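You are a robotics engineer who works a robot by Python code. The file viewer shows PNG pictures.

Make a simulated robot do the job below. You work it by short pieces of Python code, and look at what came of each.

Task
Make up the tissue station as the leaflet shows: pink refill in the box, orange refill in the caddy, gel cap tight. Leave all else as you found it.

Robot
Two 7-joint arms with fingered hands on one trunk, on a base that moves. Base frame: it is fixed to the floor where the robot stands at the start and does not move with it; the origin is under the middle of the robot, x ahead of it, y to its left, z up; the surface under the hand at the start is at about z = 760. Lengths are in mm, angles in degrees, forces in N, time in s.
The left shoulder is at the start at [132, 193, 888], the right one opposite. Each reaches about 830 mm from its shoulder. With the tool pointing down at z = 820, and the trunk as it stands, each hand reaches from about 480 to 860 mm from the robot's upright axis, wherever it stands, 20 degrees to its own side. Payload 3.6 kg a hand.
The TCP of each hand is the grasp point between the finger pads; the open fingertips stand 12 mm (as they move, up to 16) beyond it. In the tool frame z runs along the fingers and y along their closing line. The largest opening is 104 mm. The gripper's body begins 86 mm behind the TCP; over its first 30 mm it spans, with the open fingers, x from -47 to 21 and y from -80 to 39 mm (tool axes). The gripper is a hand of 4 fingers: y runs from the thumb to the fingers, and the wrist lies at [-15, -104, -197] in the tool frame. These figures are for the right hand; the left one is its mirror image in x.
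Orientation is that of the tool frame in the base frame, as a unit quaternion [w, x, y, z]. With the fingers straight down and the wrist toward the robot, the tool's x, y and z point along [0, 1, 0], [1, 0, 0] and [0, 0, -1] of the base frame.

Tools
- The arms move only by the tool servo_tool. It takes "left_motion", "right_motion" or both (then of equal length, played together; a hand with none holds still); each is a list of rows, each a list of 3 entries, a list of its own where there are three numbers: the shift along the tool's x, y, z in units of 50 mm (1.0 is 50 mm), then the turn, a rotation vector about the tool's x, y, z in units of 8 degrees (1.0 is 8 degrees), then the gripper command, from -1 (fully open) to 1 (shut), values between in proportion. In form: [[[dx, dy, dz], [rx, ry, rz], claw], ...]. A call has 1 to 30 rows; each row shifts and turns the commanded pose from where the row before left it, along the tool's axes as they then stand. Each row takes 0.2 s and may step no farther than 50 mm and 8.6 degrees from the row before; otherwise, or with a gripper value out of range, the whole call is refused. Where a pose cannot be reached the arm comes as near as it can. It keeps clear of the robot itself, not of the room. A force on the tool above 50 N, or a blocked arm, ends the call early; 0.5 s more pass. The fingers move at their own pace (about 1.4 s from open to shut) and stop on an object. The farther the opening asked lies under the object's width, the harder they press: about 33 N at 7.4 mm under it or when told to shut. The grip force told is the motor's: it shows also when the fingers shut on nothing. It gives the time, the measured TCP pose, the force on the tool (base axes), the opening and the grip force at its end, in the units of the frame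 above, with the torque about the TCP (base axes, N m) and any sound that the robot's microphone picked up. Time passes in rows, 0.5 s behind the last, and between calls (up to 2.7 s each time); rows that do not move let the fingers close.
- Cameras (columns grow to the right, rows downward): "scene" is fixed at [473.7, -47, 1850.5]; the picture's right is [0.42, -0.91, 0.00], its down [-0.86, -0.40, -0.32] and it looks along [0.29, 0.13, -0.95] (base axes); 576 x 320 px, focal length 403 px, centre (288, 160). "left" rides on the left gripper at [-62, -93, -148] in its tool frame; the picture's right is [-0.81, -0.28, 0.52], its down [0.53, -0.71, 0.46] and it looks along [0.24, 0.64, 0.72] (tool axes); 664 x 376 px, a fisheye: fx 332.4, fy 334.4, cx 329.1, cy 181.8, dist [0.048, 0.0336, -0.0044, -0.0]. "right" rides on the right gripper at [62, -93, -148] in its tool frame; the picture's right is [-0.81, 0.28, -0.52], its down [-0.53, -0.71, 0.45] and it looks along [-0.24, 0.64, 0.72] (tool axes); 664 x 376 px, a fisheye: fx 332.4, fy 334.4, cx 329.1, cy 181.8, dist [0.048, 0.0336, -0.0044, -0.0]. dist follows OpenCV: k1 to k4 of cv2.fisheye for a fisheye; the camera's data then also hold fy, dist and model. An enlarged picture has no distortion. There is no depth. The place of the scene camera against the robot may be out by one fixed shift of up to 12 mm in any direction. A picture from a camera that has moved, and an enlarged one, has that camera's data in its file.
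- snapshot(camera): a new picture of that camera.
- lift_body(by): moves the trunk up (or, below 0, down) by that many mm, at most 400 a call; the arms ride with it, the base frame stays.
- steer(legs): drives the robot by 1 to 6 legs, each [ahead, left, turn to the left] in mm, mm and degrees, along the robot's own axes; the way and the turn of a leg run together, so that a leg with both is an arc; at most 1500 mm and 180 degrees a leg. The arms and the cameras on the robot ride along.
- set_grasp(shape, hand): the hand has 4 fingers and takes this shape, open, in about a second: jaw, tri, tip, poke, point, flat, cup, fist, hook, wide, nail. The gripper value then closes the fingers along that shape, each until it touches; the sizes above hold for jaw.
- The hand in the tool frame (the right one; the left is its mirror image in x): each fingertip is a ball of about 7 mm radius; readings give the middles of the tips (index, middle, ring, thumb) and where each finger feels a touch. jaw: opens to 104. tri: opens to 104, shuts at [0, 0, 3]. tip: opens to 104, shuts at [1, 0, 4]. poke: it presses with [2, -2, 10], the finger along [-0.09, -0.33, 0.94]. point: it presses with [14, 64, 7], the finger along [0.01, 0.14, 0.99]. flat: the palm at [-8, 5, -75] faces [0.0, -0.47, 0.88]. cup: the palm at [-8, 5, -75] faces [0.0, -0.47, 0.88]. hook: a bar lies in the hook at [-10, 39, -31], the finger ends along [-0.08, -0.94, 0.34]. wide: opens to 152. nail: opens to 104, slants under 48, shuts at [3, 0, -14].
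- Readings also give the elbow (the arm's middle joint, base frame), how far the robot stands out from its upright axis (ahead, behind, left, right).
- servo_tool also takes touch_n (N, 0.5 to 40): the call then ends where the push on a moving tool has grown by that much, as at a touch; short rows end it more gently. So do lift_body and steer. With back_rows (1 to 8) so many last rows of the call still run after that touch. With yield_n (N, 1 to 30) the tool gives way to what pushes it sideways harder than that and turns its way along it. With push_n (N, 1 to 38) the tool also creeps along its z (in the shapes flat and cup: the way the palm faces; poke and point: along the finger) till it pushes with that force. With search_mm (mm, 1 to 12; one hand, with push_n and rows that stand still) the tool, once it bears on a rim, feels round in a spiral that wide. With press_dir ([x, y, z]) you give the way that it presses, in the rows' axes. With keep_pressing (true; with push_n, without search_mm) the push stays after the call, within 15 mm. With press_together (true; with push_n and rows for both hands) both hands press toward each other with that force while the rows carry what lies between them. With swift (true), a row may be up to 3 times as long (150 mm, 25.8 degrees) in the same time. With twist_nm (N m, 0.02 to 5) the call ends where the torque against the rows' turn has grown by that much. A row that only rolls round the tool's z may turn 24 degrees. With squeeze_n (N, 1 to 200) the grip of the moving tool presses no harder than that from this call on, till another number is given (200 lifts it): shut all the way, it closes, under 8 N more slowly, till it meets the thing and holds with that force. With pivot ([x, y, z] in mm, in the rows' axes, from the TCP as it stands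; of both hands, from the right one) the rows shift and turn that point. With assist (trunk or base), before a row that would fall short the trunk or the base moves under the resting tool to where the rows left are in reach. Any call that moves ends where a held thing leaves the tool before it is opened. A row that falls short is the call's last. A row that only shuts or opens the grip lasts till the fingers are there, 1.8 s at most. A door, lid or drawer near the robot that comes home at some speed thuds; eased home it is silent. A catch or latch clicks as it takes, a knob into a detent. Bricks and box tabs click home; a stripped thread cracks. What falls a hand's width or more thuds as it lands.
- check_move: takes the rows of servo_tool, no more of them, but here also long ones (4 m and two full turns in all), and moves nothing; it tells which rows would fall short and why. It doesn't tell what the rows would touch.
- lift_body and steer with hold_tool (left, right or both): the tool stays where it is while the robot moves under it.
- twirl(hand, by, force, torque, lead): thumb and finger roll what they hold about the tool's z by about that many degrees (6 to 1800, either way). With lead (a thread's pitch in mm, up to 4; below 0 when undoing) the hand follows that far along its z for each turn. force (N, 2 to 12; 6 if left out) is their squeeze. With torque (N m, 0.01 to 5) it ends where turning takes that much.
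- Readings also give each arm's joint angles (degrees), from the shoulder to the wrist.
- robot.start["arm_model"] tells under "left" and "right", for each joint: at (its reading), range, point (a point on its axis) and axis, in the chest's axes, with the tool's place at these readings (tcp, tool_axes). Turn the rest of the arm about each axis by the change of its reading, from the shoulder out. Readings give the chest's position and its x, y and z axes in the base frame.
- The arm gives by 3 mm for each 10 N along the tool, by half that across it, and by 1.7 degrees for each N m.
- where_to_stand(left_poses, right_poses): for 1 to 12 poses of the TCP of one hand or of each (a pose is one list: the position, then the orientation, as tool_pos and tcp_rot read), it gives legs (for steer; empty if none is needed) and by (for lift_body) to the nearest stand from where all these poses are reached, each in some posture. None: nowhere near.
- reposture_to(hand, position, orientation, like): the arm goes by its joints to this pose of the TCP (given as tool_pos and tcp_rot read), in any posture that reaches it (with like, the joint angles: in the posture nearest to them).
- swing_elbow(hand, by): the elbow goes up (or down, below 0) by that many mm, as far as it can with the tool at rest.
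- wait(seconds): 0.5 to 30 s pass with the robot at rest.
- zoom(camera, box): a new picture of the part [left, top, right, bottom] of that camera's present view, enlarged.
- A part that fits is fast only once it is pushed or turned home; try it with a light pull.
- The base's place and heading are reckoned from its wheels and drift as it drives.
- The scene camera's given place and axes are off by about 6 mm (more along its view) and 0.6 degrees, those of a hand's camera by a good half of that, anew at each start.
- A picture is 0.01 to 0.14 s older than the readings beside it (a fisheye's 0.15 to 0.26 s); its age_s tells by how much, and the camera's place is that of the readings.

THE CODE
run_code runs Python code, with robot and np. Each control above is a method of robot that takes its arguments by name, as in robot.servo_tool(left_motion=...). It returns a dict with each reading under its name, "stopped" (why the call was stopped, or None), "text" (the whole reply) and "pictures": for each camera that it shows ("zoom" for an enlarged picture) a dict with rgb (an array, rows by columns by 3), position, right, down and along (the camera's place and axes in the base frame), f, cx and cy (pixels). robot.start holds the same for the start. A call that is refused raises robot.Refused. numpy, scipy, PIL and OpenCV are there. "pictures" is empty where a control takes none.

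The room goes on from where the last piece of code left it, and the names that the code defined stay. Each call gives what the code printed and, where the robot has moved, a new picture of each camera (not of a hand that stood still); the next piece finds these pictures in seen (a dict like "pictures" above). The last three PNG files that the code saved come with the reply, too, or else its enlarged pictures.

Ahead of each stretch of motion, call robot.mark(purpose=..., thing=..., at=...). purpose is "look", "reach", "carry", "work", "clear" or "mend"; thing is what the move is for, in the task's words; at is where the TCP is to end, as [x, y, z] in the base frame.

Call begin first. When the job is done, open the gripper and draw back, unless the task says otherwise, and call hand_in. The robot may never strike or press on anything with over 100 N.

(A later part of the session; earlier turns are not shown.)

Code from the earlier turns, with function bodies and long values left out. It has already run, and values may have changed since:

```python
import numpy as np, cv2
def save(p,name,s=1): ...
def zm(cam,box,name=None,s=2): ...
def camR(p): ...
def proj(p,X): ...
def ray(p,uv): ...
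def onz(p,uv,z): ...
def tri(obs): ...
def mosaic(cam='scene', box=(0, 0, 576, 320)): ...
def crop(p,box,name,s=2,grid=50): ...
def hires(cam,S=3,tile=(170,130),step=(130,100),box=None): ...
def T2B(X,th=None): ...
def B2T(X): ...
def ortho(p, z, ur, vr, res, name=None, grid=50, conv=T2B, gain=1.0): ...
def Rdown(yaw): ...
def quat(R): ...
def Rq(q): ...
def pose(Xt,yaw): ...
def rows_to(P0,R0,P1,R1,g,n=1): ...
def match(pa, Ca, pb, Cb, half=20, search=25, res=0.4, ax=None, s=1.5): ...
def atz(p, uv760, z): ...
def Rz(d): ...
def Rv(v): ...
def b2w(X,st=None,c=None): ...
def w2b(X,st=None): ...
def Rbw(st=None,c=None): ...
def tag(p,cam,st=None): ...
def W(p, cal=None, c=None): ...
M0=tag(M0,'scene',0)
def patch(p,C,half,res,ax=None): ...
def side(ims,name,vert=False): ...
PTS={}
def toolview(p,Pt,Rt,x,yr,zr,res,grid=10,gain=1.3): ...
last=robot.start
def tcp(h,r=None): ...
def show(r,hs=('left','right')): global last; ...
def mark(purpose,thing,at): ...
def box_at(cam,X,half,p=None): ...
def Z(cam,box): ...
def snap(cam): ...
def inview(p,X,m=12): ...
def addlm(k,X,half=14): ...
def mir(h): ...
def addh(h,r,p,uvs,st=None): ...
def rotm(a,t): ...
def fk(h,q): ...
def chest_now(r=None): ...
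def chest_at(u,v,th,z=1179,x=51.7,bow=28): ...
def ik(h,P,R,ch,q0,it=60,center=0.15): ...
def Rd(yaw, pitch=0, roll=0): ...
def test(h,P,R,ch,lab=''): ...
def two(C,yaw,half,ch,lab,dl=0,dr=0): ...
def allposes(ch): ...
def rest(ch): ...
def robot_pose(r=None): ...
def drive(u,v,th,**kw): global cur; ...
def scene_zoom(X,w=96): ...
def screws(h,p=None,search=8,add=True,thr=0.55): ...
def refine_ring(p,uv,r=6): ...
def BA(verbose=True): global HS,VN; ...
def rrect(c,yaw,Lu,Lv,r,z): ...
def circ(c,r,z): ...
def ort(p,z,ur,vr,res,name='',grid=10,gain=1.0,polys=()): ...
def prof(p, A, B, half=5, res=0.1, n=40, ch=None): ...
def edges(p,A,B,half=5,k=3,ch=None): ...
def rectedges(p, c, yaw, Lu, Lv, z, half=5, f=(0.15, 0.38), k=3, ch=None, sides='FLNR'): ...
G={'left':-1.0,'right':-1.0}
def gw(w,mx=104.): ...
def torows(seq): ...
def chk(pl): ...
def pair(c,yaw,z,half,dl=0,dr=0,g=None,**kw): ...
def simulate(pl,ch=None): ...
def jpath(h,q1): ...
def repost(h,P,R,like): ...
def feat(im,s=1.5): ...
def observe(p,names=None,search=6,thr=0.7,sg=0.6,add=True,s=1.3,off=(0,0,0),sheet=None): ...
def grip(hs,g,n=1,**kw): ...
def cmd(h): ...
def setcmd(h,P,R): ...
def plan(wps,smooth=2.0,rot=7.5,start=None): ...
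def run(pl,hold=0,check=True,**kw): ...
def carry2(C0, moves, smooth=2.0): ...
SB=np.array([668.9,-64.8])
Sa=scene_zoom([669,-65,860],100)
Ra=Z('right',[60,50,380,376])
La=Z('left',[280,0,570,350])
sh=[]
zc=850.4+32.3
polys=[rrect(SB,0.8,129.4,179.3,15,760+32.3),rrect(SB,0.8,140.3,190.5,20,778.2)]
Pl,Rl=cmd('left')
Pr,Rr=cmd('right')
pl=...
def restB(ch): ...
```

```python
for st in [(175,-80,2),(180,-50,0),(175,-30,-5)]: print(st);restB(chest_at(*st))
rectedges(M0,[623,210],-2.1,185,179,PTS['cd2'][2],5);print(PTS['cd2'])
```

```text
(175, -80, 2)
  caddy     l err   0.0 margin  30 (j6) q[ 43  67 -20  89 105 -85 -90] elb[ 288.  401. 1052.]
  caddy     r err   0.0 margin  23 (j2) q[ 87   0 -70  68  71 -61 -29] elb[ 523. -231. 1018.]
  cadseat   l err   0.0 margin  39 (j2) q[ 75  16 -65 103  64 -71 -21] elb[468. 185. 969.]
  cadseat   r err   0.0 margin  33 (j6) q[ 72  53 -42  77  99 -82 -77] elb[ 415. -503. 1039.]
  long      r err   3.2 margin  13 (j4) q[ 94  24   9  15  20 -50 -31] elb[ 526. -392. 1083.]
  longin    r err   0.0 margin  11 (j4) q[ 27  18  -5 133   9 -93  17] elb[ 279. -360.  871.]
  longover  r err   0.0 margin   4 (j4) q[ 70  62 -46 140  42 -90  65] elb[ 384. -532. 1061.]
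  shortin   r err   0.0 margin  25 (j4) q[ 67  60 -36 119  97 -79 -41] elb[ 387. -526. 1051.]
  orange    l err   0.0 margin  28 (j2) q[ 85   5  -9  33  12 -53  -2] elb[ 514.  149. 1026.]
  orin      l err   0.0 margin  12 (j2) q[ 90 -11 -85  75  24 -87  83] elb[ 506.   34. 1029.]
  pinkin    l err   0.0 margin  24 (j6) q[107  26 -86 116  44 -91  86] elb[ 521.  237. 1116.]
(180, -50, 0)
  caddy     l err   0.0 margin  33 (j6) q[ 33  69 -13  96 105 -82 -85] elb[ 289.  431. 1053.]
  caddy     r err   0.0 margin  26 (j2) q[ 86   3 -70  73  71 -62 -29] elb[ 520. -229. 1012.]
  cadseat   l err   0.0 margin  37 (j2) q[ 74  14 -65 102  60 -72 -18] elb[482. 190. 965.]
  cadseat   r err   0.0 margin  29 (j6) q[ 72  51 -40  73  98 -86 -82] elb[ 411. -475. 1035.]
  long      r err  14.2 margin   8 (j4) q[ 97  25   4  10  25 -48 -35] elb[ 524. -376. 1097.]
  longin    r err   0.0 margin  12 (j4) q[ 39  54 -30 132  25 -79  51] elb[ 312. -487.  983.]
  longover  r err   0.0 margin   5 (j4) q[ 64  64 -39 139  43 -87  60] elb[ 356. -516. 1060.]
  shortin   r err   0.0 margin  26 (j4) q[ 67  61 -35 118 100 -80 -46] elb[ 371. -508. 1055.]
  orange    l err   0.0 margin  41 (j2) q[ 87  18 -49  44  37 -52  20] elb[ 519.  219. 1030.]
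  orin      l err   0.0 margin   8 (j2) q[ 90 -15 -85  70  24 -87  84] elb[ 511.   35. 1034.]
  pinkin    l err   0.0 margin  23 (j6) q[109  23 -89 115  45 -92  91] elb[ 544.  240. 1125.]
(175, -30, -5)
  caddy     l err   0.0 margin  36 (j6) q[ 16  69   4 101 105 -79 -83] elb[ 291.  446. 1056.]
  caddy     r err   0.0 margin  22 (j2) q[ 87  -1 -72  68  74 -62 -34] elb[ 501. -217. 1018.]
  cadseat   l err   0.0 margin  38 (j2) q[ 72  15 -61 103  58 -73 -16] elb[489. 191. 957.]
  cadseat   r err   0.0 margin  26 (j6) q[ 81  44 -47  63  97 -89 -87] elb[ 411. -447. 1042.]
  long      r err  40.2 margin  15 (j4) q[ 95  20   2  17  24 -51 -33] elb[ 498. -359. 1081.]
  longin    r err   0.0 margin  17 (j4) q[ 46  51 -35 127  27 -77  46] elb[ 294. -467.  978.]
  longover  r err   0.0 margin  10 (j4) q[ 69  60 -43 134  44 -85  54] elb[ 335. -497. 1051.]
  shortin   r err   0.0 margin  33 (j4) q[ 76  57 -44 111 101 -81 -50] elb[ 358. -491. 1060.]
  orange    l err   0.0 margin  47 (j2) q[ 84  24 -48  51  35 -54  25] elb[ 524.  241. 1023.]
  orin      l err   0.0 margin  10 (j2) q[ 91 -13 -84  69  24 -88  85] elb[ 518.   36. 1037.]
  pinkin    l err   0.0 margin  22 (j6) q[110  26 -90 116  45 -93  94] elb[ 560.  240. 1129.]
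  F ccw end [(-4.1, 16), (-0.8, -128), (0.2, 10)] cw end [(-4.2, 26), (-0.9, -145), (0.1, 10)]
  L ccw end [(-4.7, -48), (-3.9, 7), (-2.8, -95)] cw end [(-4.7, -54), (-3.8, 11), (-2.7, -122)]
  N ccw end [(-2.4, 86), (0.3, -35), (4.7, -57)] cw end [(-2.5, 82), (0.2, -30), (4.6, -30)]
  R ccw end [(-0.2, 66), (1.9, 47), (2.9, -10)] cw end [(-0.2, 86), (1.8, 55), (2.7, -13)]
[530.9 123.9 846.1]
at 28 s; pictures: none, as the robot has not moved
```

```python
CAD=dict(c=[622.4,207.7],yaw=-2.1)
mark('reach','caddy',[622,208,920])
r=drive(182,-50,0)
pr=screws('right',search=12);pl_=screws('left',thr=0.5,search=12);BA()
```

```text
l P[578.7 264.6 922.7] yaw -77.5 tilt 0.3 F[ 0.3 -0.2  0.6] M[0.02, 0.03, -0.01] w 35.8 g 0.1 elb[ 295.   453.9 1145.2] q[ 70  85 -48 108 117 -66 -63]
r P[622.1  90.5 926.6] yaw 102.8 tilt 0.2 F[ 0.7 -0.4  0.7] M[0.03, -0.02, 0.0] w 35.9 g 0.0 elb[ 534.5 -255.7 1049.3] q[ 93   8 -65  87  83 -76 -33]
t 30.3 
robot [176.4 -49.    0. ] chest [238.8, -0.1, 1179.3] out [538.0, 260.0, 564.0, 280.0]
screws right [0.4 1.3]0.92 [0.4 1.4]0.86 [0.5 1.2]0.85 [0.6 1.6]0.84
screws left [-1.1  0.1]0.89 [-1.1  0.3]0.86 [-1.2  0.2]0.81 [-1.2  0.4]0.84
{'scene': [-2.43, -0.96, 6.34, 0.52, -0.18, -0.35], 'left': [2.21, -1.7, 2.26, 0.0, 0.08, 0.42], 'right': [3.28, -1.52, 0.99, -0.01, -0.36, -0.05]} {1: [-4.31, 2.36, 0.04], 2: [-2.72, -0.62, 0.54]}
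rms 0.28 worst [('tr4', 'left', 1, 1.1), ('tr3', 'left', 0, 0.8), ('wd2', 'right', 0, 0.7), ('tr3', 'left', 1, 0.7)] hand [0.4 0.3 0.4 0.3 0.1 0.2 0.3 0.3 0.2 0.2 0.2 0.2 0.3 0.2 0.2 0.2] view noise [0.1, 0.07, 0.24, 0.11, 0.01, 0.19, 0.09, 0.1]
at 30 s; pictures: scene, right, left, 184_zoom.png, 185_zoom.png
```

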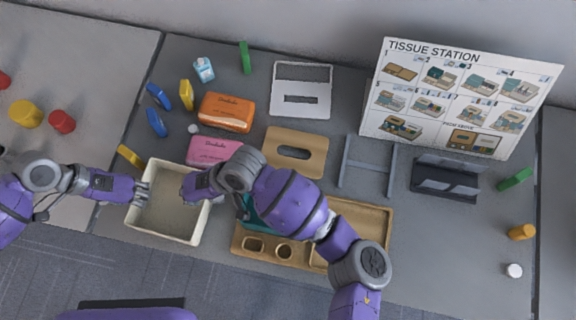

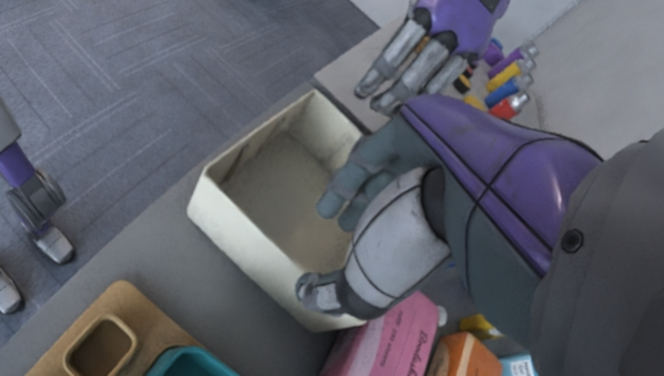

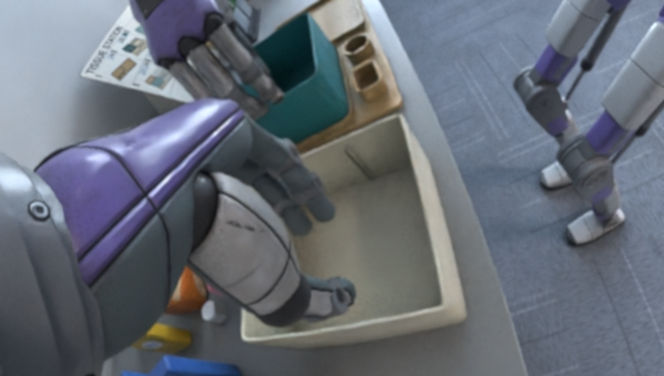

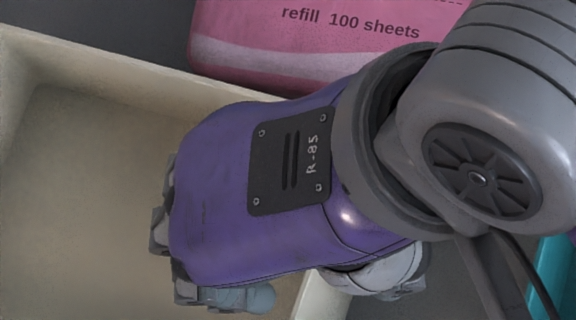

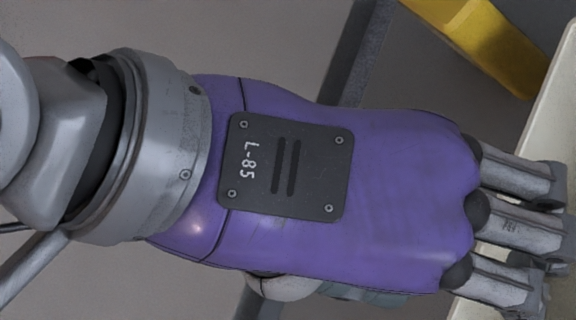

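```python
w1=pair(CAD['c'],CAD['yaw'],880,87.9,-66,48,gw(36),v=25);w2=pair(CAD['c'],CAD['yaw'],826,87.9,-66,48,gw(34),v=18)
mark('reach','caddy',w2['right'][0])
r=run(plan([w1,w2]))
if r and not r['stopped']: r=grip(['left','right'],1.0,squeeze_n=28)
```

```text
8 rows: every row is in reach
l P[558.4 299.2 826.4] yaw -92.2 tilt 0.3 F[-0.2 -0.3 -0.7] M[-0.01, 0.03, -0.02] w 35.2 g 0.1 elb[ 304.3  444.6 1110.8] q[ 62  79 -52  96 117 -70 -90]
r P[666.7 118.3 827.2] yaw 87.9 tilt 0.3 F[-0.4  0.8  0.5] M[0.03, 0.0, -0.01] w 35.5 g 0.0 elb[ 520.6 -226.5 1013.1] q[ 86   3 -69  72  71 -63 -30]
t 32.8 left joints allow a turn about the tool's z of: [120.0, -50.0] | right joints allow a turn about the tool's z of: [130.0, -40.0]
  off l [-1.3  1.3  0.4] [-0.2, 0.25, -0.07]
  off r [-0.4  0.2  1.2] [-0.24, -0.09, 0.05]
l P[558.4 299.4 826.2] yaw -92.2 tilt 0.3 F[0.3 0.6 0. ] M[-0.05, 0.05, -0.03] w 0.0 g 28.2 elb[ 304.3  444.6 1110.8] q[ 62  79 -52  96 118 -70 -90]
r P[666.3 118.4 826.9] yaw 87.9 tilt 0.1 F[-0.7 -0.2 -0.9] M[0.03, 0.01, 0.15] w 0.0 g 28.5 elb[ 520.6 -226.5 1013.1] q[ 86   3 -69  72  71 -63 -30]
t 35.3 left_mean force: [0.18, -0.07, -0.08] | left_touch: [[-7.4, 0.8, 5.0], [10.5, 1.2, 4.0], [26.5, 1.4, -0.5], [-1.5, -2.5, 2.3]] | right_mean force: [-0.44, 0.41, 0.18] | right_touch: [[6.6, 0.9, 3.6], [-9.1, 1.1, 2.4], [-27.6, 1.1, 0.6], [0.7, -1.4, 2.3]] | left joints allow a turn about the tool's z of: [120.0, -50.0] | right joints allow a turn about the tool's z of: [130.0, -40.0]
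  tips [[-6.8, 3.8, 4.8], [10.7, 7.0, 3.5], [27.1, 6.3, 0.0], [-1.5, -6.7, 2.4]]
  tips [[5.3, 5.0, 3.9], [-9.7, 6.1, 3.4], [-26.4, 5.2, 0.7], [0.5, -5.6, 2.5]]
at 35 s; pictures: scene, right, left
```

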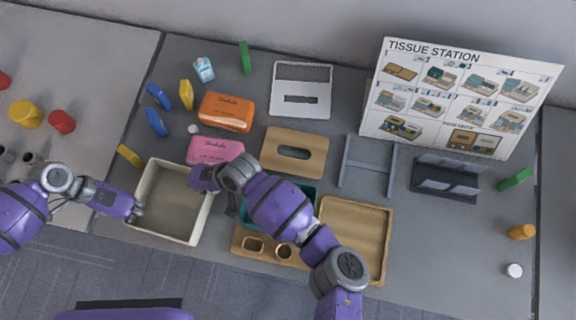

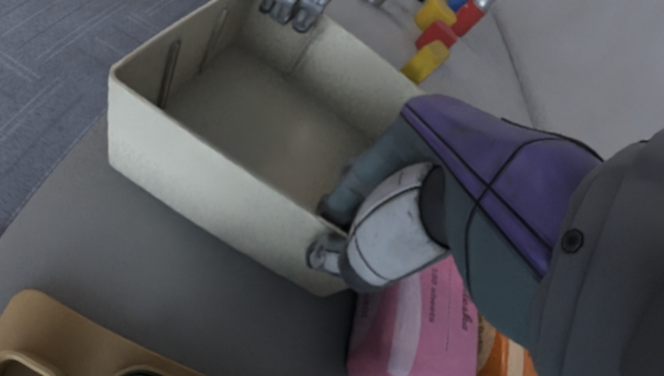

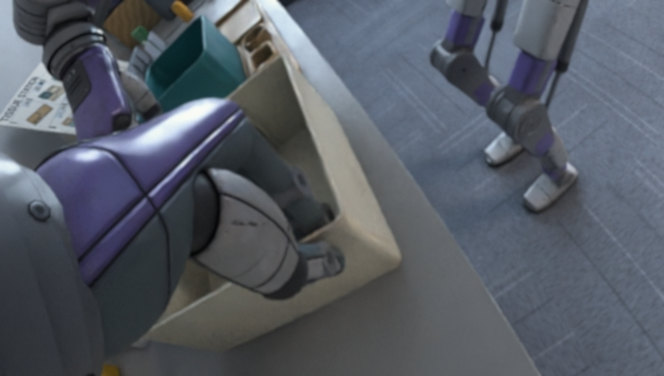

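```python
SC=np.array([641.3,-266.1]);d=SC-CAD['c'];dy=0.78-CAD['yaw']
pl=carry2(CAD['c'],[([0,0,30],0,18),([0,-15,125],0,32),([d[0],0.95*d[1],128],dy,42),([d[0],d[1],105],dy,25),([d[0],d[1],33],dy,25)])
mark('carry','caddy',pl['right'][-1][0])
r=run(pl,hold=2)
```

```text
22 rows: every row is in reach
l P[ 573.6 -177.5  860. ] yaw -89.4 tilt 0.1 F[ 0.8 -0.7 -2.2] M[-0.09, 0.02, -0.09] w 0.0 g 28.1 elb[ 508.   199.4 1008.1] q[ 84  15 -73 103  67 -66 -11]
r P[ 690.2 -352.1  860.8] yaw 90.7 tilt 0.2 F[-1.8  1.2 -0.6] M[0.02, -0.02, 0.09] w 0.0 g 27.8 elb[ 417.9 -477.3 1058.4] q[ 78  54 -47  73 103 -86 -81]
t 40.3 left_mean force: [1.89, -1.23, -2.04] | left_touch: [[-6.8, -0.6, 4.6], [12.6, 1.1, 3.1], [28.1, 1.6, -0.2], [-0.2, -2.9, 1.4]] | right_mean force: [-1.97, 1.49, -1.88] | right_touch: [[5.9, 0.6, 4.1], [-9.7, 0.6, 2.7], [-26.9, 0.8, -0.2], [-0.3, -2.1, 2.2]] | left joints allow a turn about the tool's z of: [140.0, -90.0] | right joints allow a turn about the tool's z of: [230.0, -100.0]
  off l [-0.5  1.6  1. ] [-0.11, 0.01, -0.18]
  off r [-0.3  1.2  1.8] [-0.12, -0.1, -0.06]
at 40 s; pictures: scene, right, left
```

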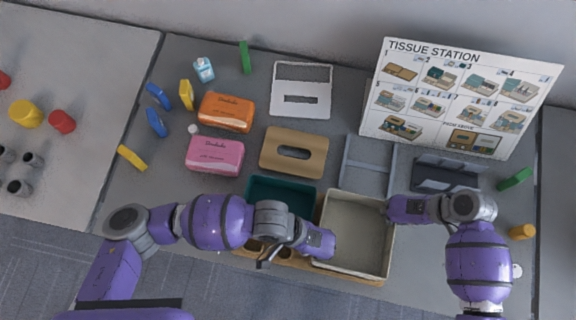

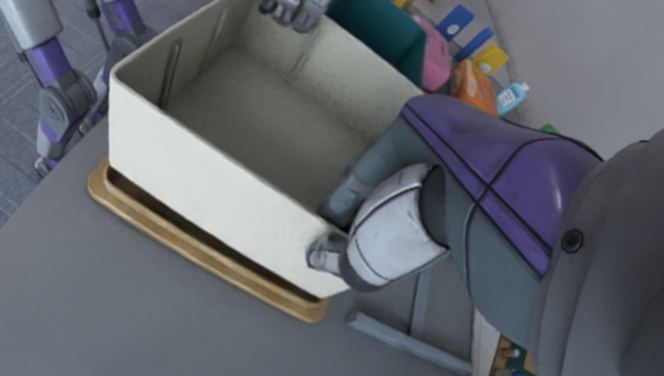

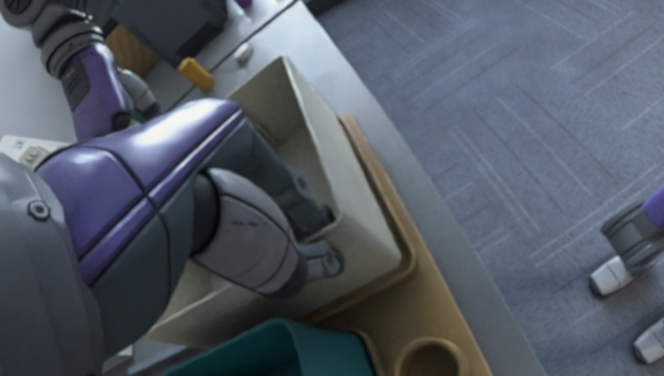

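```python
def smosaic(X,hu,hv):
    q=W(tag(robot.start['pictures']['scene'],'scene',0));X=np.asarray(X,float)
    uv=proj(q,X+np.array([[hu,hv,0],[hu,-hv,0],[-hu,hv,0],[-hu,-hv,0]]));x0,y0=np.floor(uv.min(0)).astype(int);x1,y1=np.ceil(uv.max(0)).astype(int)
    x0=max(x0,0);y0=max(y0,0);x1=min(max(x1,x0+96),576);y1=min(max(y1,y0+53),320);x0=min(x0,x1-96);y0=min(y0,y1-53)
    base=robot.start['pictures']['scene'];S=6;Wd=(x1-x0)*S;H=(y1-y0)*S
    out=np.zeros((H,Wd,3),np.float32);wt=np.zeros((H,Wd,1),np.float32);P=dict(base);P['f']=base['f']*S;P['cx']=(base['cx']-x0)*S;P['cy']=(base['cy']-y0)*S
    for x in np.unique(np.linspace(x0,x1-96,int(np.ceil((x1-x0-96)/90))+1).round().astype(int)):
        for y in np.unique(np.linspace(y0,y1-53,int(np.ceil((y1-y0-53)/49))+1).round().astype(int)):
            q=zm('scene',[int(x),int(y),int(x)+96,int(y)+53]);k=P['f']/q['f'];M=np.array([[k,0,P['cx']-k*q['cx']],[0,k,P['cy']-k*q['cy']]]);h,w=q['rgb'].shape[:2]
            ww=np.minimum.outer(np.minimum(np.arange(h),np.arange(h)[::-1]),np.minimum(np.arange(w),np.arange(w)[::-1])).astype(np.float32)+0.01
            a=cv2.warpAffine(np.asarray(q['rgb']).astype(np.float32),M,(Wd,H),borderMode=cv2.BORDER_REPLICATE);b=cv2.warpAffine(ww,M,(Wd,H))[...,None];out+=a*b;wt+=b
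    P['rgb']=(out/np.maximum(wt,1e-6)).clip(0,255).astype('uint8');return tag(P,'scene')
Sa=smosaic([635,-266,860],110,110)
screws('right');screws('left',thr=0.5)
Ra=Z('right',[70,60,420,376]);La=Z('left',[260,50,480,376])
observe(Ra,['tr4','tr6','H2'],search=6,thr=0.6);BA()
zc=846.1+33.8
rectedges(Sa,SC,0.78,184.4,178.1,zc,5)
polys=[rrect(SC,0.78,184.4,178.1,8,760+33.8),rrect(SC,0.78,194.8,188.3,12,778.2)]
side([ort(p,785,(530,750),(-380,-150),0.32,'',10,1.0,polys) for p in (Ra,La)],'a.png')
ort(Sa,zc,(520,750),(-385,-150),0.28,'b.png',10,1.0,[rrect(SC,0.78,184.4,178.1,8,zc)]+polys)
```

```text
screws right [-0.7 -0.9]0.92 [-0.7 -0.9]0.91 [-0.7 -0.8]0.91 [-0.7 -0.9]0.89
screws left [-0.2 -1.6]0.94 [-0.3 -1.5]0.90 [-0.2 -1.7]0.92 [-0.1 -1.7]0.82
right tr4[ 2.1 -1. ]0.54x tr6[-1.2 -0.9]0.49x H2[ 6. -6.]0.12x
{'scene': [-3.02, -1.84, 6.53, 0.47, -0.15, -0.37], 'left': [2.27, -1.79, 2.4, 0.01, 0.09, 0.42], 'right': [3.07, -1.63, 1.01, -0.03, -0.36, -0.06]} {1: [-4.15, 2.37, 0.07], 2: [-2.73, -0.75, 0.49]}
rms 0.29 worst [('tr4', 'left', 1, 1.1), ('tr3', 'left', 0, 0.8), ('wd2', 'right', 0, 0.7), ('tr3', 'left', 1, 0.7)] hand [0.6 0.6 0.5 0.7 0.2 0.2 0.2 0.2 0.2 0.2 0.2 0.2 0.7 0.7 0.8 0.8] view noise [0.12, 0.07, 0.24, 0.1, 0.02, 0.19, 0.09, 0.1]
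  F ccw end [(-2.3, 11), (0.6, -60), (3.9, -6)] cw end [(-3.8, 27), (-1.4, -25), (2.0, 2)]
  L ccw end [(-4.7, 2), (-4.0, -8), (-3.0, 2)] cw end [(-3.3, 84), (-2.1, -34), (-0.1, -71)]
  N ccw end [(-4.7, 2), (-1.1, 76), (1.4, -6)] cw end [(-3.2, 43), (-1.2, 7), (2.6, -3)]
  R ccw end [(-3.6, 8), (-2.4, 26), (-0.0, -22)] cw end [(-4.4, 59), (-3.0, 14), (-1.9, -67)]
at 40 s; pictures: a.png, b.png
```

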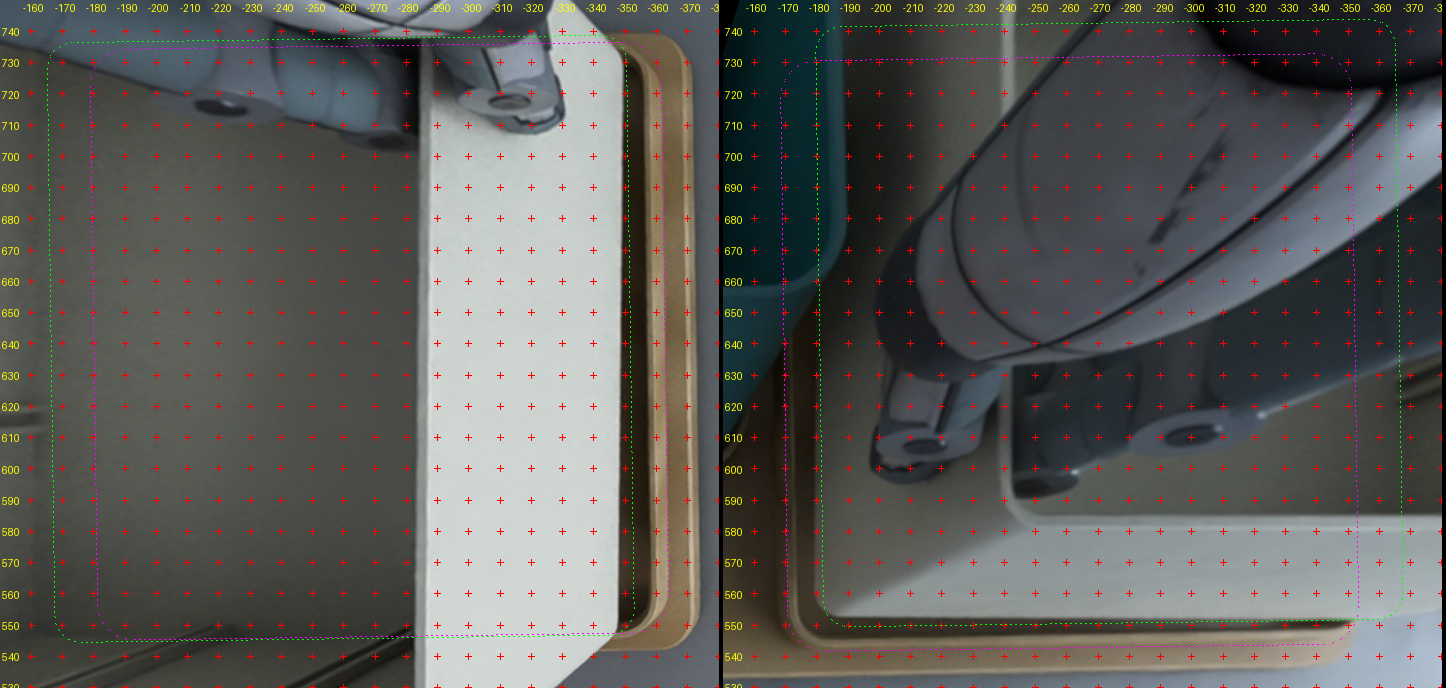

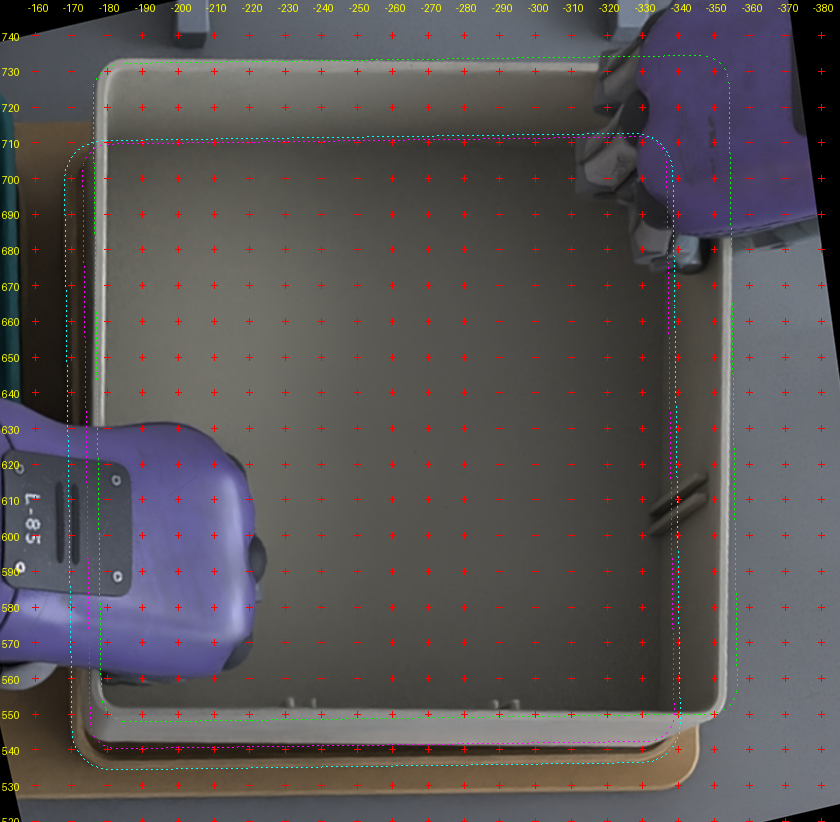

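```python
pl=carry2(SC,[([0.2,-1.3,-8],1.15,5),([0.2,-1.3,-30],1.15,4)],1.0)
mark('carry','caddy',pl['right'][-1][0])
r=run(pl,hold=2,touch_n=6)
```

```text
9 rows: every row is in reach
STOPPED stopped in row 9 (left hand): the force on the tool changed by as much as was asked; the commanded pose now lies on the row's line, as far along as the tool got
l P[ 572.  -180.6  837.6] yaw -88.2 tilt 0.3 F[-0.4 -0.2 -0.4] M[-0.01, 0.06, -0.05] w 0.0 g 28.0 elb[501.1 196.7 995.1] q[ 82  15 -74 101  64 -64 -11]
r P[ 691.5 -352.9  837.8] yaw 91.9 tilt 0.2 F[-0.9  3.5 -2.3] M[-0.01, -0.01, 0.13] w 0.0 g 27.4 elb[ 420.1 -474.8 1048.1] q[ 77  52 -47  69 102 -85 -85]
t 42.5 left_touch: [[-7.7, -0.5, 3.9], [12.0, -0.3, 2.1], [27.0, 0.0, 0.1], [-1.3, -3.2, 2.2]] | right_touch: [[6.0, 1.4, 4.5], [-9.2, 1.0, 2.9], [-27.8, 0.2, 0.4], [0.4, -1.9, 2.5]] | left joints allow a turn about the tool's z of: [120.0, -110.0] | right joints allow a turn about the tool's z of: [230.0, -100.0] | stopped in row 9 (left hand): the force on the tool changed by as much as was asked; the commanded pose now lies on the row's line, as far along as the tool got
  off l [-0.4  1.7  8.6] [-0.22, 0.13, -0.06]
  off r [-0.7  1.4  8.8] [-0.12, -0.1, 0.05]
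at 43 s; pictures: scene, right, left
```

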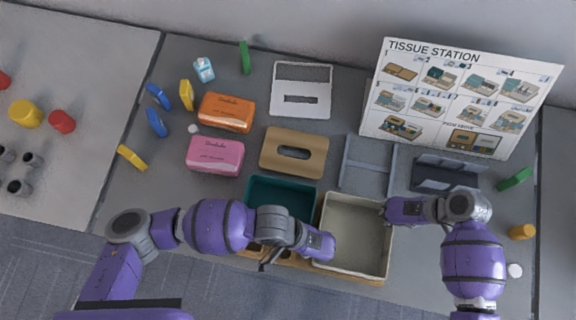

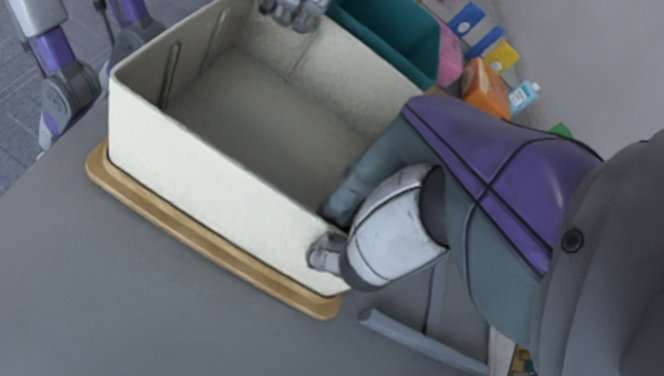

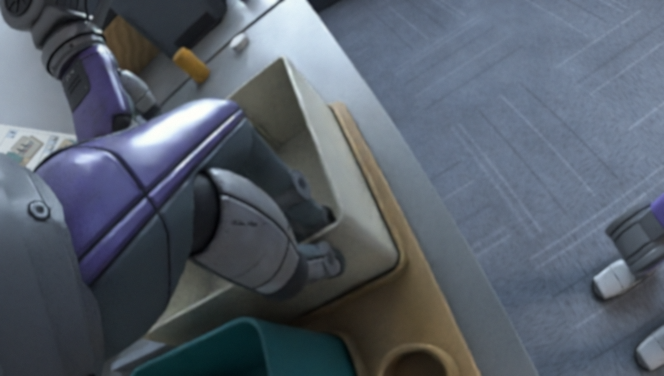

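```python
Pl,Rl=cmd('left');Pr,Rr=cmd('right')
mark('clear','caddy',Pr+[0,0,85])
pl=plan([dict(left=(Pl-[0,0,2.2],None,1),right=(Pr-[0,0,2.2],None,1),n=2),dict(left=(None,None,gw(28)),right=(None,None,gw(28)),n=4),dict(left=(Pl+[0,0,70],None,gw(32)),right=(Pr+[0,0,70],None,gw(32)),v=25)],1.0)
r=run(pl)
mark('reach','pink refill',[772,140,880])
pl=plan([dict(left=([620,-120,940],Rd(-70),gw(50)),right=([700,-380,935],Rd(80),gw(32))),dict(left=([772,140,885],Rd(3.7),-1),right=([735,-470,930],Rd(30),gw(32)))])
simulate(pl);r=run(pl)
```

```text
10 rows: every row is in reach
l P[ 572.4 -182.3  907.3] yaw -88.1 tilt 0.3 F[-0.2 -0.6  0. ] M[-0.02, -0.01, -0.02] w 33.6 g 0.1 elb[ 517.1  193.9 1025.4] q[ 88  14 -70 106  68 -71  -6]
r P[ 692.2 -352.1  907.3] yaw 91.7 tilt 0.3 F[-0.4  0.3 -0.1] M[0.0, 0.0, 0.0] w 32.5 g 0.0 elb[ 424.6 -482.3 1073.3] q[ 82  55 -44  75 103 -91 -78]
t 46.6 left joints allow a turn about the tool's z of: [140.0, -160.0] | right joints allow a turn about the tool's z of: [220.0, -100.0]
  off l [ 0.4 -1.7 -0.3] [0.0, 0.0, 0.11]
  off r [ 0.8  0.8 -0.5] [-0.12, -0.1, -0.23]
left least margin 30 lowest elbow 1030 end [ 86.  44. -63. 100.  39. -75.  54.]
right least margin 24 lowest elbow 1076 end [ 79.  70. -44.  79.  93. -63. -30.]
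15 rows: every row is in reach
l P[771.5 141.6 886.8] yaw 3.9 tilt 0.3 F[-0.5  0.1  0.3] M[-0.0, 0.03, 0.0] w 94.5 g 0.0 elb[ 453.5  333.6 1036.9] q[ 81  42 -55 100  36 -78  51]
r P[ 736.5 -470.6  928.4] yaw 29.9 tilt 0.1 F[ 0.2 -0.  -0.2] M[-0.02, 0.01, 0.02] w 32.5 g 0.0 elb[ 364.5 -526.6 1100. ] q[ 77  69 -41  78  92 -64 -30]
t 50.1 left joints allow a turn about the tool's z of: [120.0, -130.0] | right joints allow a turn about the tool's z of: [180.0, -60.0]
  off l [-0.5  1.6  1.8] [0.32, -0.02, 0.23]
  off r [ 1.5 -0.6 -1.6] [0.07, 0.09, -0.08]
at 50 s; pictures: scene, right, left
```

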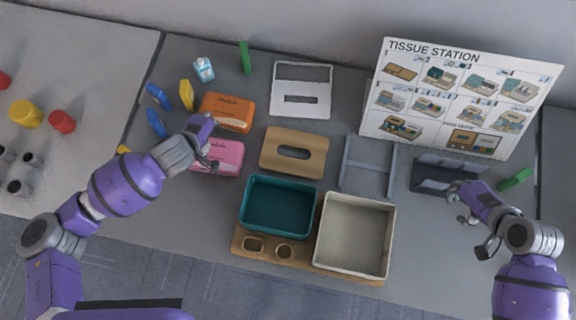

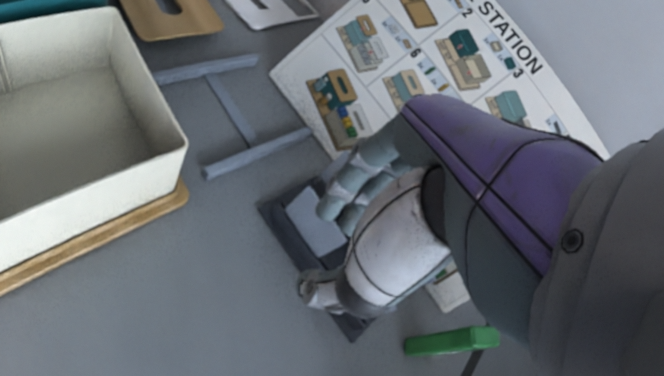

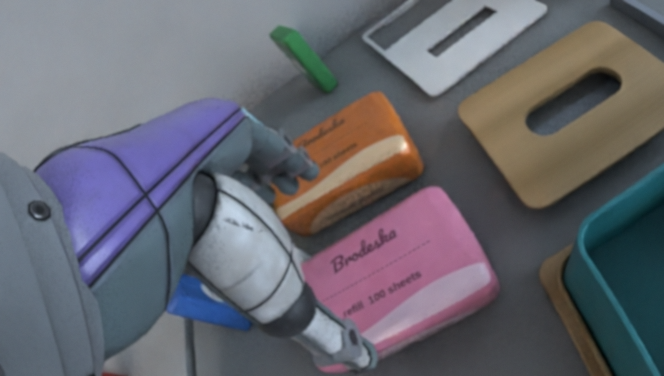

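```python
M1=smosaic([640,-165,820],125,215)
La=Z('left',[260,80,520,376]);Lb=Z('left',[350,0,664,220]);Ra=Z('right',[120,0,380,220])
observe(La,['pk_B','pk_sh','or_sh'],thr=0.55);observe(Lb,['wd1','wd2','wd3','wl_w1'],thr=0.55);observe(Ra,['H1','H2','wd4'],thr=0.55)
screws('right');BA()
print('box');rectedges(M1,SB,0.8,129.4,179.3,850.4+8.6,4,ch=[0,.5,.5]);print('caddy');rectedges(M1,SC,0.78,184.4,178.1,846.1+8.6,4)
ort(M1,854.7,(520,750),(-375,45),0.27,'a.png',10,1.0)
side([ort(p,PTS['pk_B'][2],(705,840),(50,230),0.25,'',10,1.2) for p in (M0,La)],'b.png');print(PTS['pk_B'],PTS['or_sh'])
```

```text
left pk_B[-0.8 -0.8]0.75 pk_sh[-0.9 -1.1]0.72 or_sh[-0.1 -0.6]0.67
left wd1[ 0.7 -1.7]0.63 wd2[ 1.5 -3.4]0.58 wd3[ 0.3 -2.2]0.65 wl_w1[ 0.7 -0.5]0.64
right H1[0.3 2.9]0.49x H2[4.3 2.6]0.40x wd4[-0.4  0.2]0.54x
screws right [-1.  -0.1]0.88 [-1.  -0.3]0.82 [-1.  -0.2]0.91 [-1.  -0.2]0.80
{'scene': [-3.11, -1.45, 7.33, 0.48, -0.15, -0.36], 'left': [2.15, -1.36, 3.23, 0.07, 0.11, 0.46], 'right': [2.86, -1.44, 1.07, -0.03, -0.33, -0.05]} {1: [-4.33, 2.39, 0.06], 2: [-2.93, -0.25, 0.43]}
rms 0.3 worst [('tr4', 'left', 1, 1.4), ('tr3', 'left', 0, 0.8), ('tr7', 'right', 1, 0.8), ('wd3', 'right', 0, 0.7)] hand [0.3 0.3 0.3 0.3 0.2 0.2 0.2 0.2 0.9 0.8 1.  1.  0.5 0.5 0.5 0.4] view noise [0.08, 0.22, 0.1, 0.02, 0.26, 0.1, 0.08, 0.13]
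box
  F ccw end [(-3.7, 15), (-2.3, -4), (-0.6, -38)] cw end [(-3.3, 29), (0.1, -39), (3.6, -1)]
  L ccw end [(-3.5, 39), (-2.3, -61), (-0.4, -48)] cw end [(-2.9, 42), (-1.8, -67), (0.1, -46)]
  N ccw end [(-1.7, 51), (0.2, -5), (1.5, -7)] cw end [(-1.1, 54), (1.1, -12), (2.5, -2)]
  R ccw end [(-1.6, 52), (0.0, 12), (0.9, -87)] cw end [(-1.0, 50), (0.6, 40), (1.5, -124)]
caddy
  F ccw end [(-3.5, 21), (-2.4, -19), (-0.3, -102)] cw end [(-3.6, 45), (-2.5, -15), (-0.4, -89)]
  L ccw end [(-3.3, 142), (-2.4, -90), (-0.4, -93)] cw end [(-3.4, 136), (-2.4, -79), (-0.3, -131)]
  N ccw end [(-3.5, -3), (-2.4, 91), (0.2, -13)] cw end [(-3.6, -5), (-2.6, 67), (0.1, -16)]
  R ccw end [(-1.7, 76), (-0.2, 25), (0.6, -107)] cw end [(-1.8, 85), (-0.2, 37), (0.6, -118)]
[797.3 156.3 817.4] [896.1 128.7 817.4]
at 54 s; pictures: a.png, b.png
```

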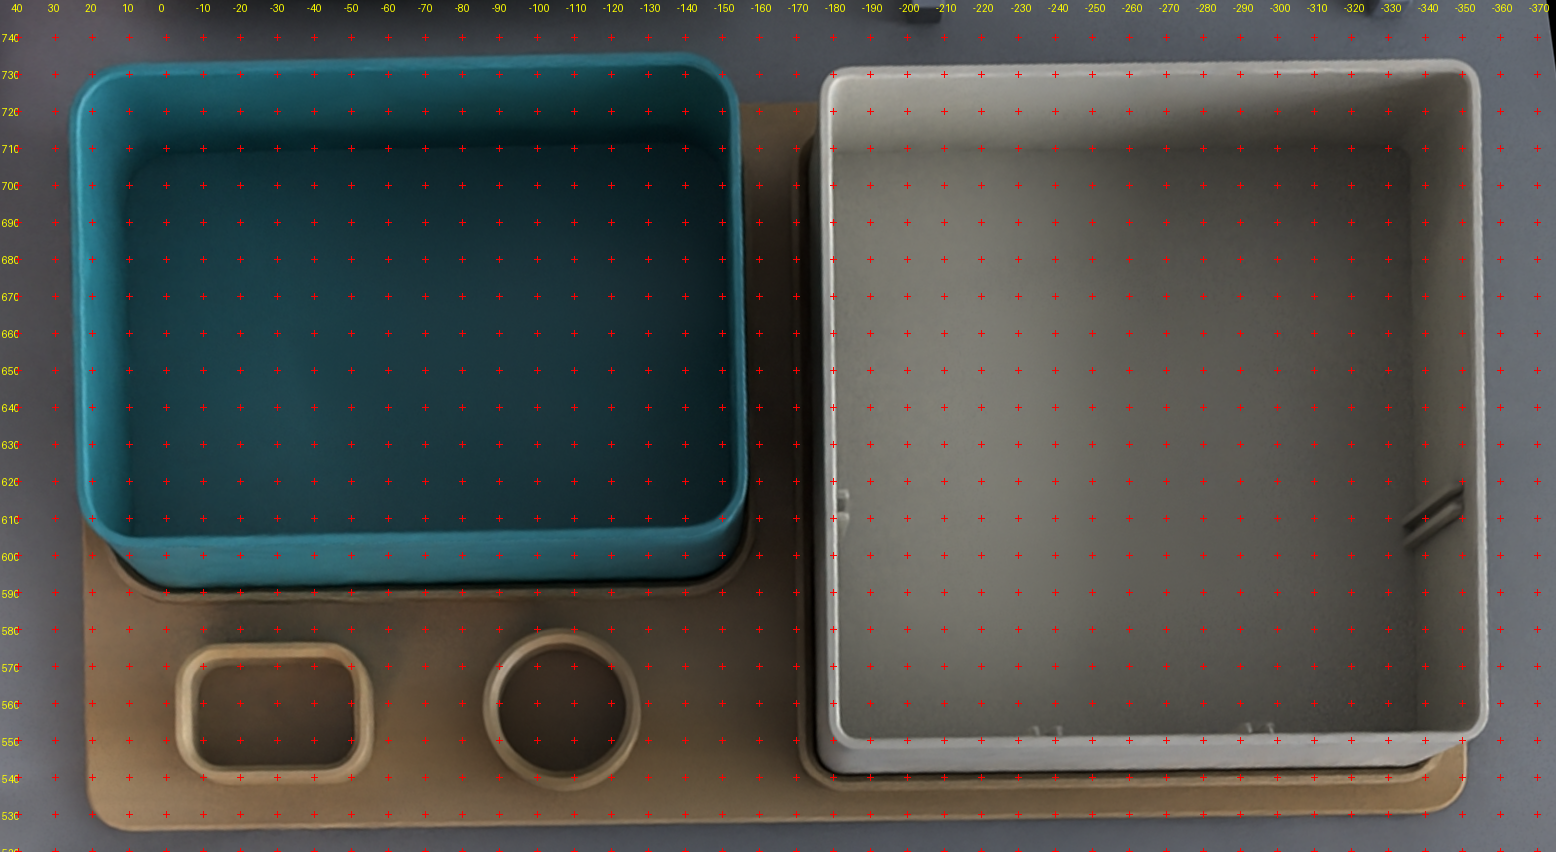

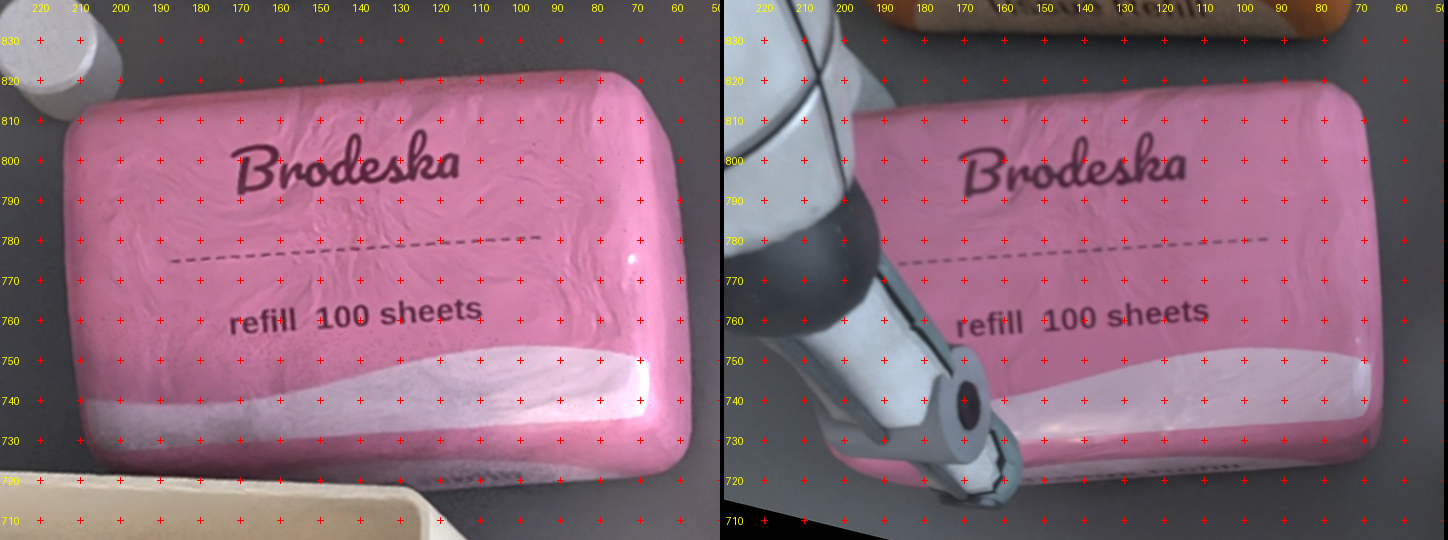

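```python
SC=np.array([641.0,-266.6]);SB=np.array([668.5,-65.4])
mark('reach','pink refill',[775.3,141,806])
r=robot.set_grasp(shape='tip',hand='left');show(r,['left']);print(r['left_fingertips']);G['left']=-1
r=run(plan([dict(left=([775.3,141,835],Rd(3.8),-1),v=25)],1.0))
La=Z('left',[180,90,520,376]);P,R=tcp('left');toolview(La,P,R,0,(-100,110),(-110,50),0.25).save('a.png')
```

```text
l P[771.2 141.4 887. ] yaw 3.9 tilt 0.3 F[ 0.2 -0.1 -0.4] M[0.01, -0.0, -0.03] w 93.7 g 0.2 elb[ 453.7  333.8 1036.9] q[ 81  42 -55 100  36 -78  51]
t 54.7 
[[-1.7, 54.4, 4.3], [8.8, -3.2, -44.3], [25.3, -7.7, -51.2], [-0.1, -59.4, 1.3]]
4 rows: every row is in reach
l P[775.7 141.4 836.6] yaw 3.9 tilt 0.3 F[-0.3  0.2  0.3] M[-0.02, 0.05, -0.03] w 93.3 g 0.0 elb[ 448.9  328.3 1016.1] q[ 77  41 -56  96  32 -72  51]
t 56.1 left joints allow a turn about the tool's z of: [110.0, -120.0]
  off l [0.4 0.4 1.6] [0.32, -0.02, 0.06]
at 56 s; pictures: scene, left, a.png
```

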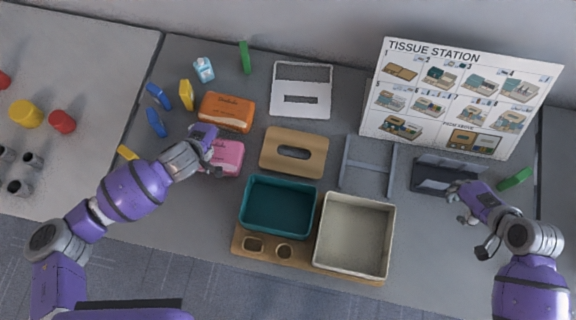

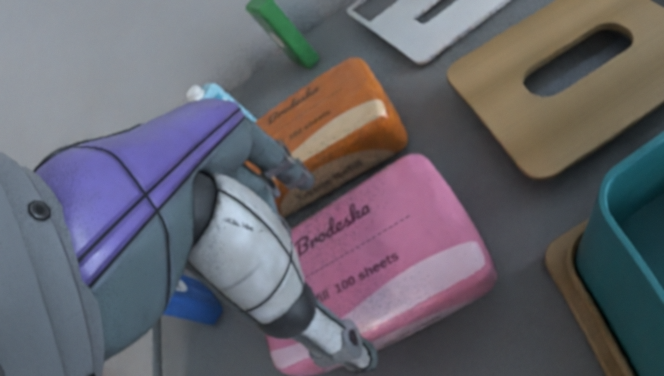

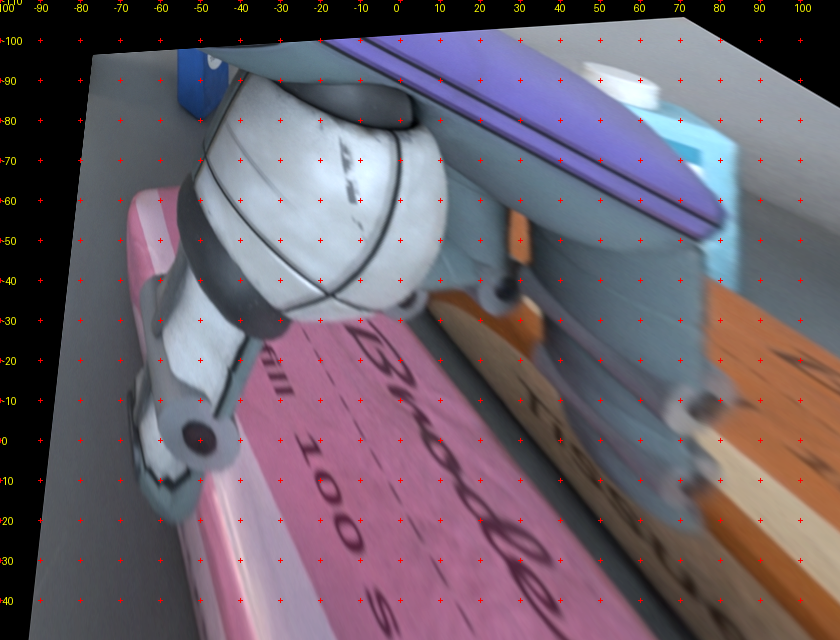

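```python
print(last['text'])
```

```text
t: 56.1
left_tool_pos: [734.5, 296.4, 836.6]
left_tcp_rot: [-0.002, 0.606, 0.796, 0.002]
left_ft_force: [-0.3, 0.1, 0.3]
left_moment: [-0.03, 0.04, -0.03]
left_width: 93.3
left_grasp_force: 0.0
left_shape: tip
left_fingertips: [[-1.7, 54.4, 4.3], [8.7, -2.5, -47.2], [25.1, -6.5, -55.2], [-0.1, -59.4, 1.3]]
left_joint angles: [76.8, 40.7, -56.5, 96.0, 32.2, -71.9, 50.9]
left_elbow: [376.8, 413.9, 1016.1]
right_tool_pos: [818.0, -311.0, 928.6]
right_tcp_rot: [0.0, 0.41, 0.912, 0.001]
right_ft_force: [-0.1, 0.4, 0.1]
right_moment: [-0.01, -0.03, 0.01]
right_width: 32.5
right_grasp_force: 0.0
right_shape: jaw
right_fingertips: [[6.3, 23.3, 3.9], [-11.5, 23.0, 4.1], [-27.2, 23.1, 0.9], [0.6, -22.5, 3.6]]
right_joint angles: [76.6, 68.6, -40.8, 78.5, 91.9, -63.8, -29.9]
right_elbow: [464.9, -440.4, 1100.0]
left joints allow a turn about the tool's z of: [110.0, -120.0]
trunk travel left (down, up): [-404.0, 132.0]
robot x, y, heading: [187.3, -12.2, 12.0]
stands out: [663.0, 260.0, 456.0, 573.0]
chest position: [237.3, 0.2, 1179.6]
chest axes: [[0.8642, 0.1834, -0.4686], [-0.2077, 0.9782, 0.0], [0.4584, 0.0973, 0.8834]]
at 56 s; pictures: none, as the robot has not moved
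```

```python
mark('reach','pink refill',[777.4,141,805])
r=run(plan([dict(left=([777.4,140.8,826],None,-1),v=8),dict(left=([777.4,140.8,804],None,-1),v=5)],1.0),touch_n=3,check=False)
print(r['left_fingertips'])
```

```text
l P[776.5 141.3 807.1] yaw 3.9 tilt 0.3 F[ 0.7  0.3 -0.6] M[0.01, -0.01, 0.0] w 93.3 g 0.0 elb[ 440.9  326.5 1006.5] q[ 74  39 -57  92  30 -68  51]
t 58.3 left joints allow a turn about the tool's z of: [100.0, -110.0]
  off l [-0.9  0.5  3.1] [0.32, -0.02, 0.06]
[[-1.2, 55.1, 3.5], [8.7, -2.5, -47.2], [25.1, -6.5, -55.2], [-0.1, -59.4, 1.3]]
at 58 s; pictures: scene, left
```

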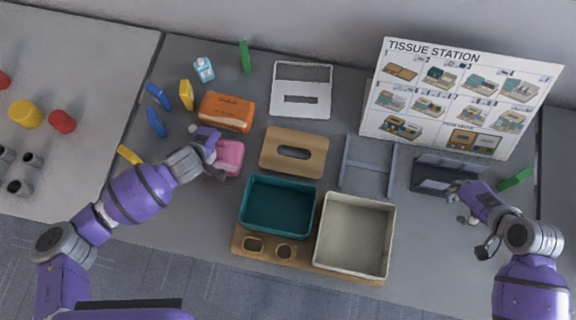

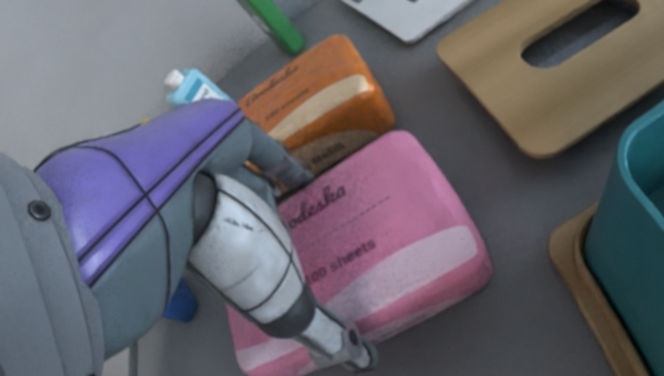

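```python
P,R=cmd('left')
r=run(plan([dict(left=(P-[0,0,3.5],None,-1),v=4)],0.5),check=False,touch_n=4)
r=grip('left',1.0,squeeze_n=14)
```

```text
l P[778.4 140.9 801.8] yaw 3.9 tilt 0.3 F[-0.6 -0.8  0.3] M[-0.01, 0.03, 0.02] w 93.3 g 0.1 elb[ 443.4  325.5 1000.8] q[ 74  39 -57  92  29 -68  51]
t 61.1 left joints allow a turn about the tool's z of: [100.0, -110.0]
  off l [1.  0.1 1.3] [0.32, -0.02, 0.06]
l P[778.2 141.  802.1] yaw 3.9 tilt 0.3 F[ 1.  -0.1  0.3] M[-0.02, 0.01, -0.03] w 87.5 g 14.0 elb[ 443.4  325.5 1000.8] q[ 74  39 -57  92  29 -68  51]
t 62.3 left_mean force: [-0.4, -0.26, 0.32] | right_mean force: [0.16, 0.03, -0.04] | left joints allow a turn about the tool's z of: [100.0, -110.0]
  tips [[0.8, 48.4, 5.6], [7.2, -3.4, -50.9], [25.1, -7.2, -60.4], [0.4, -48.9, 3.9]]
at 62 s; pictures: scene, left
```

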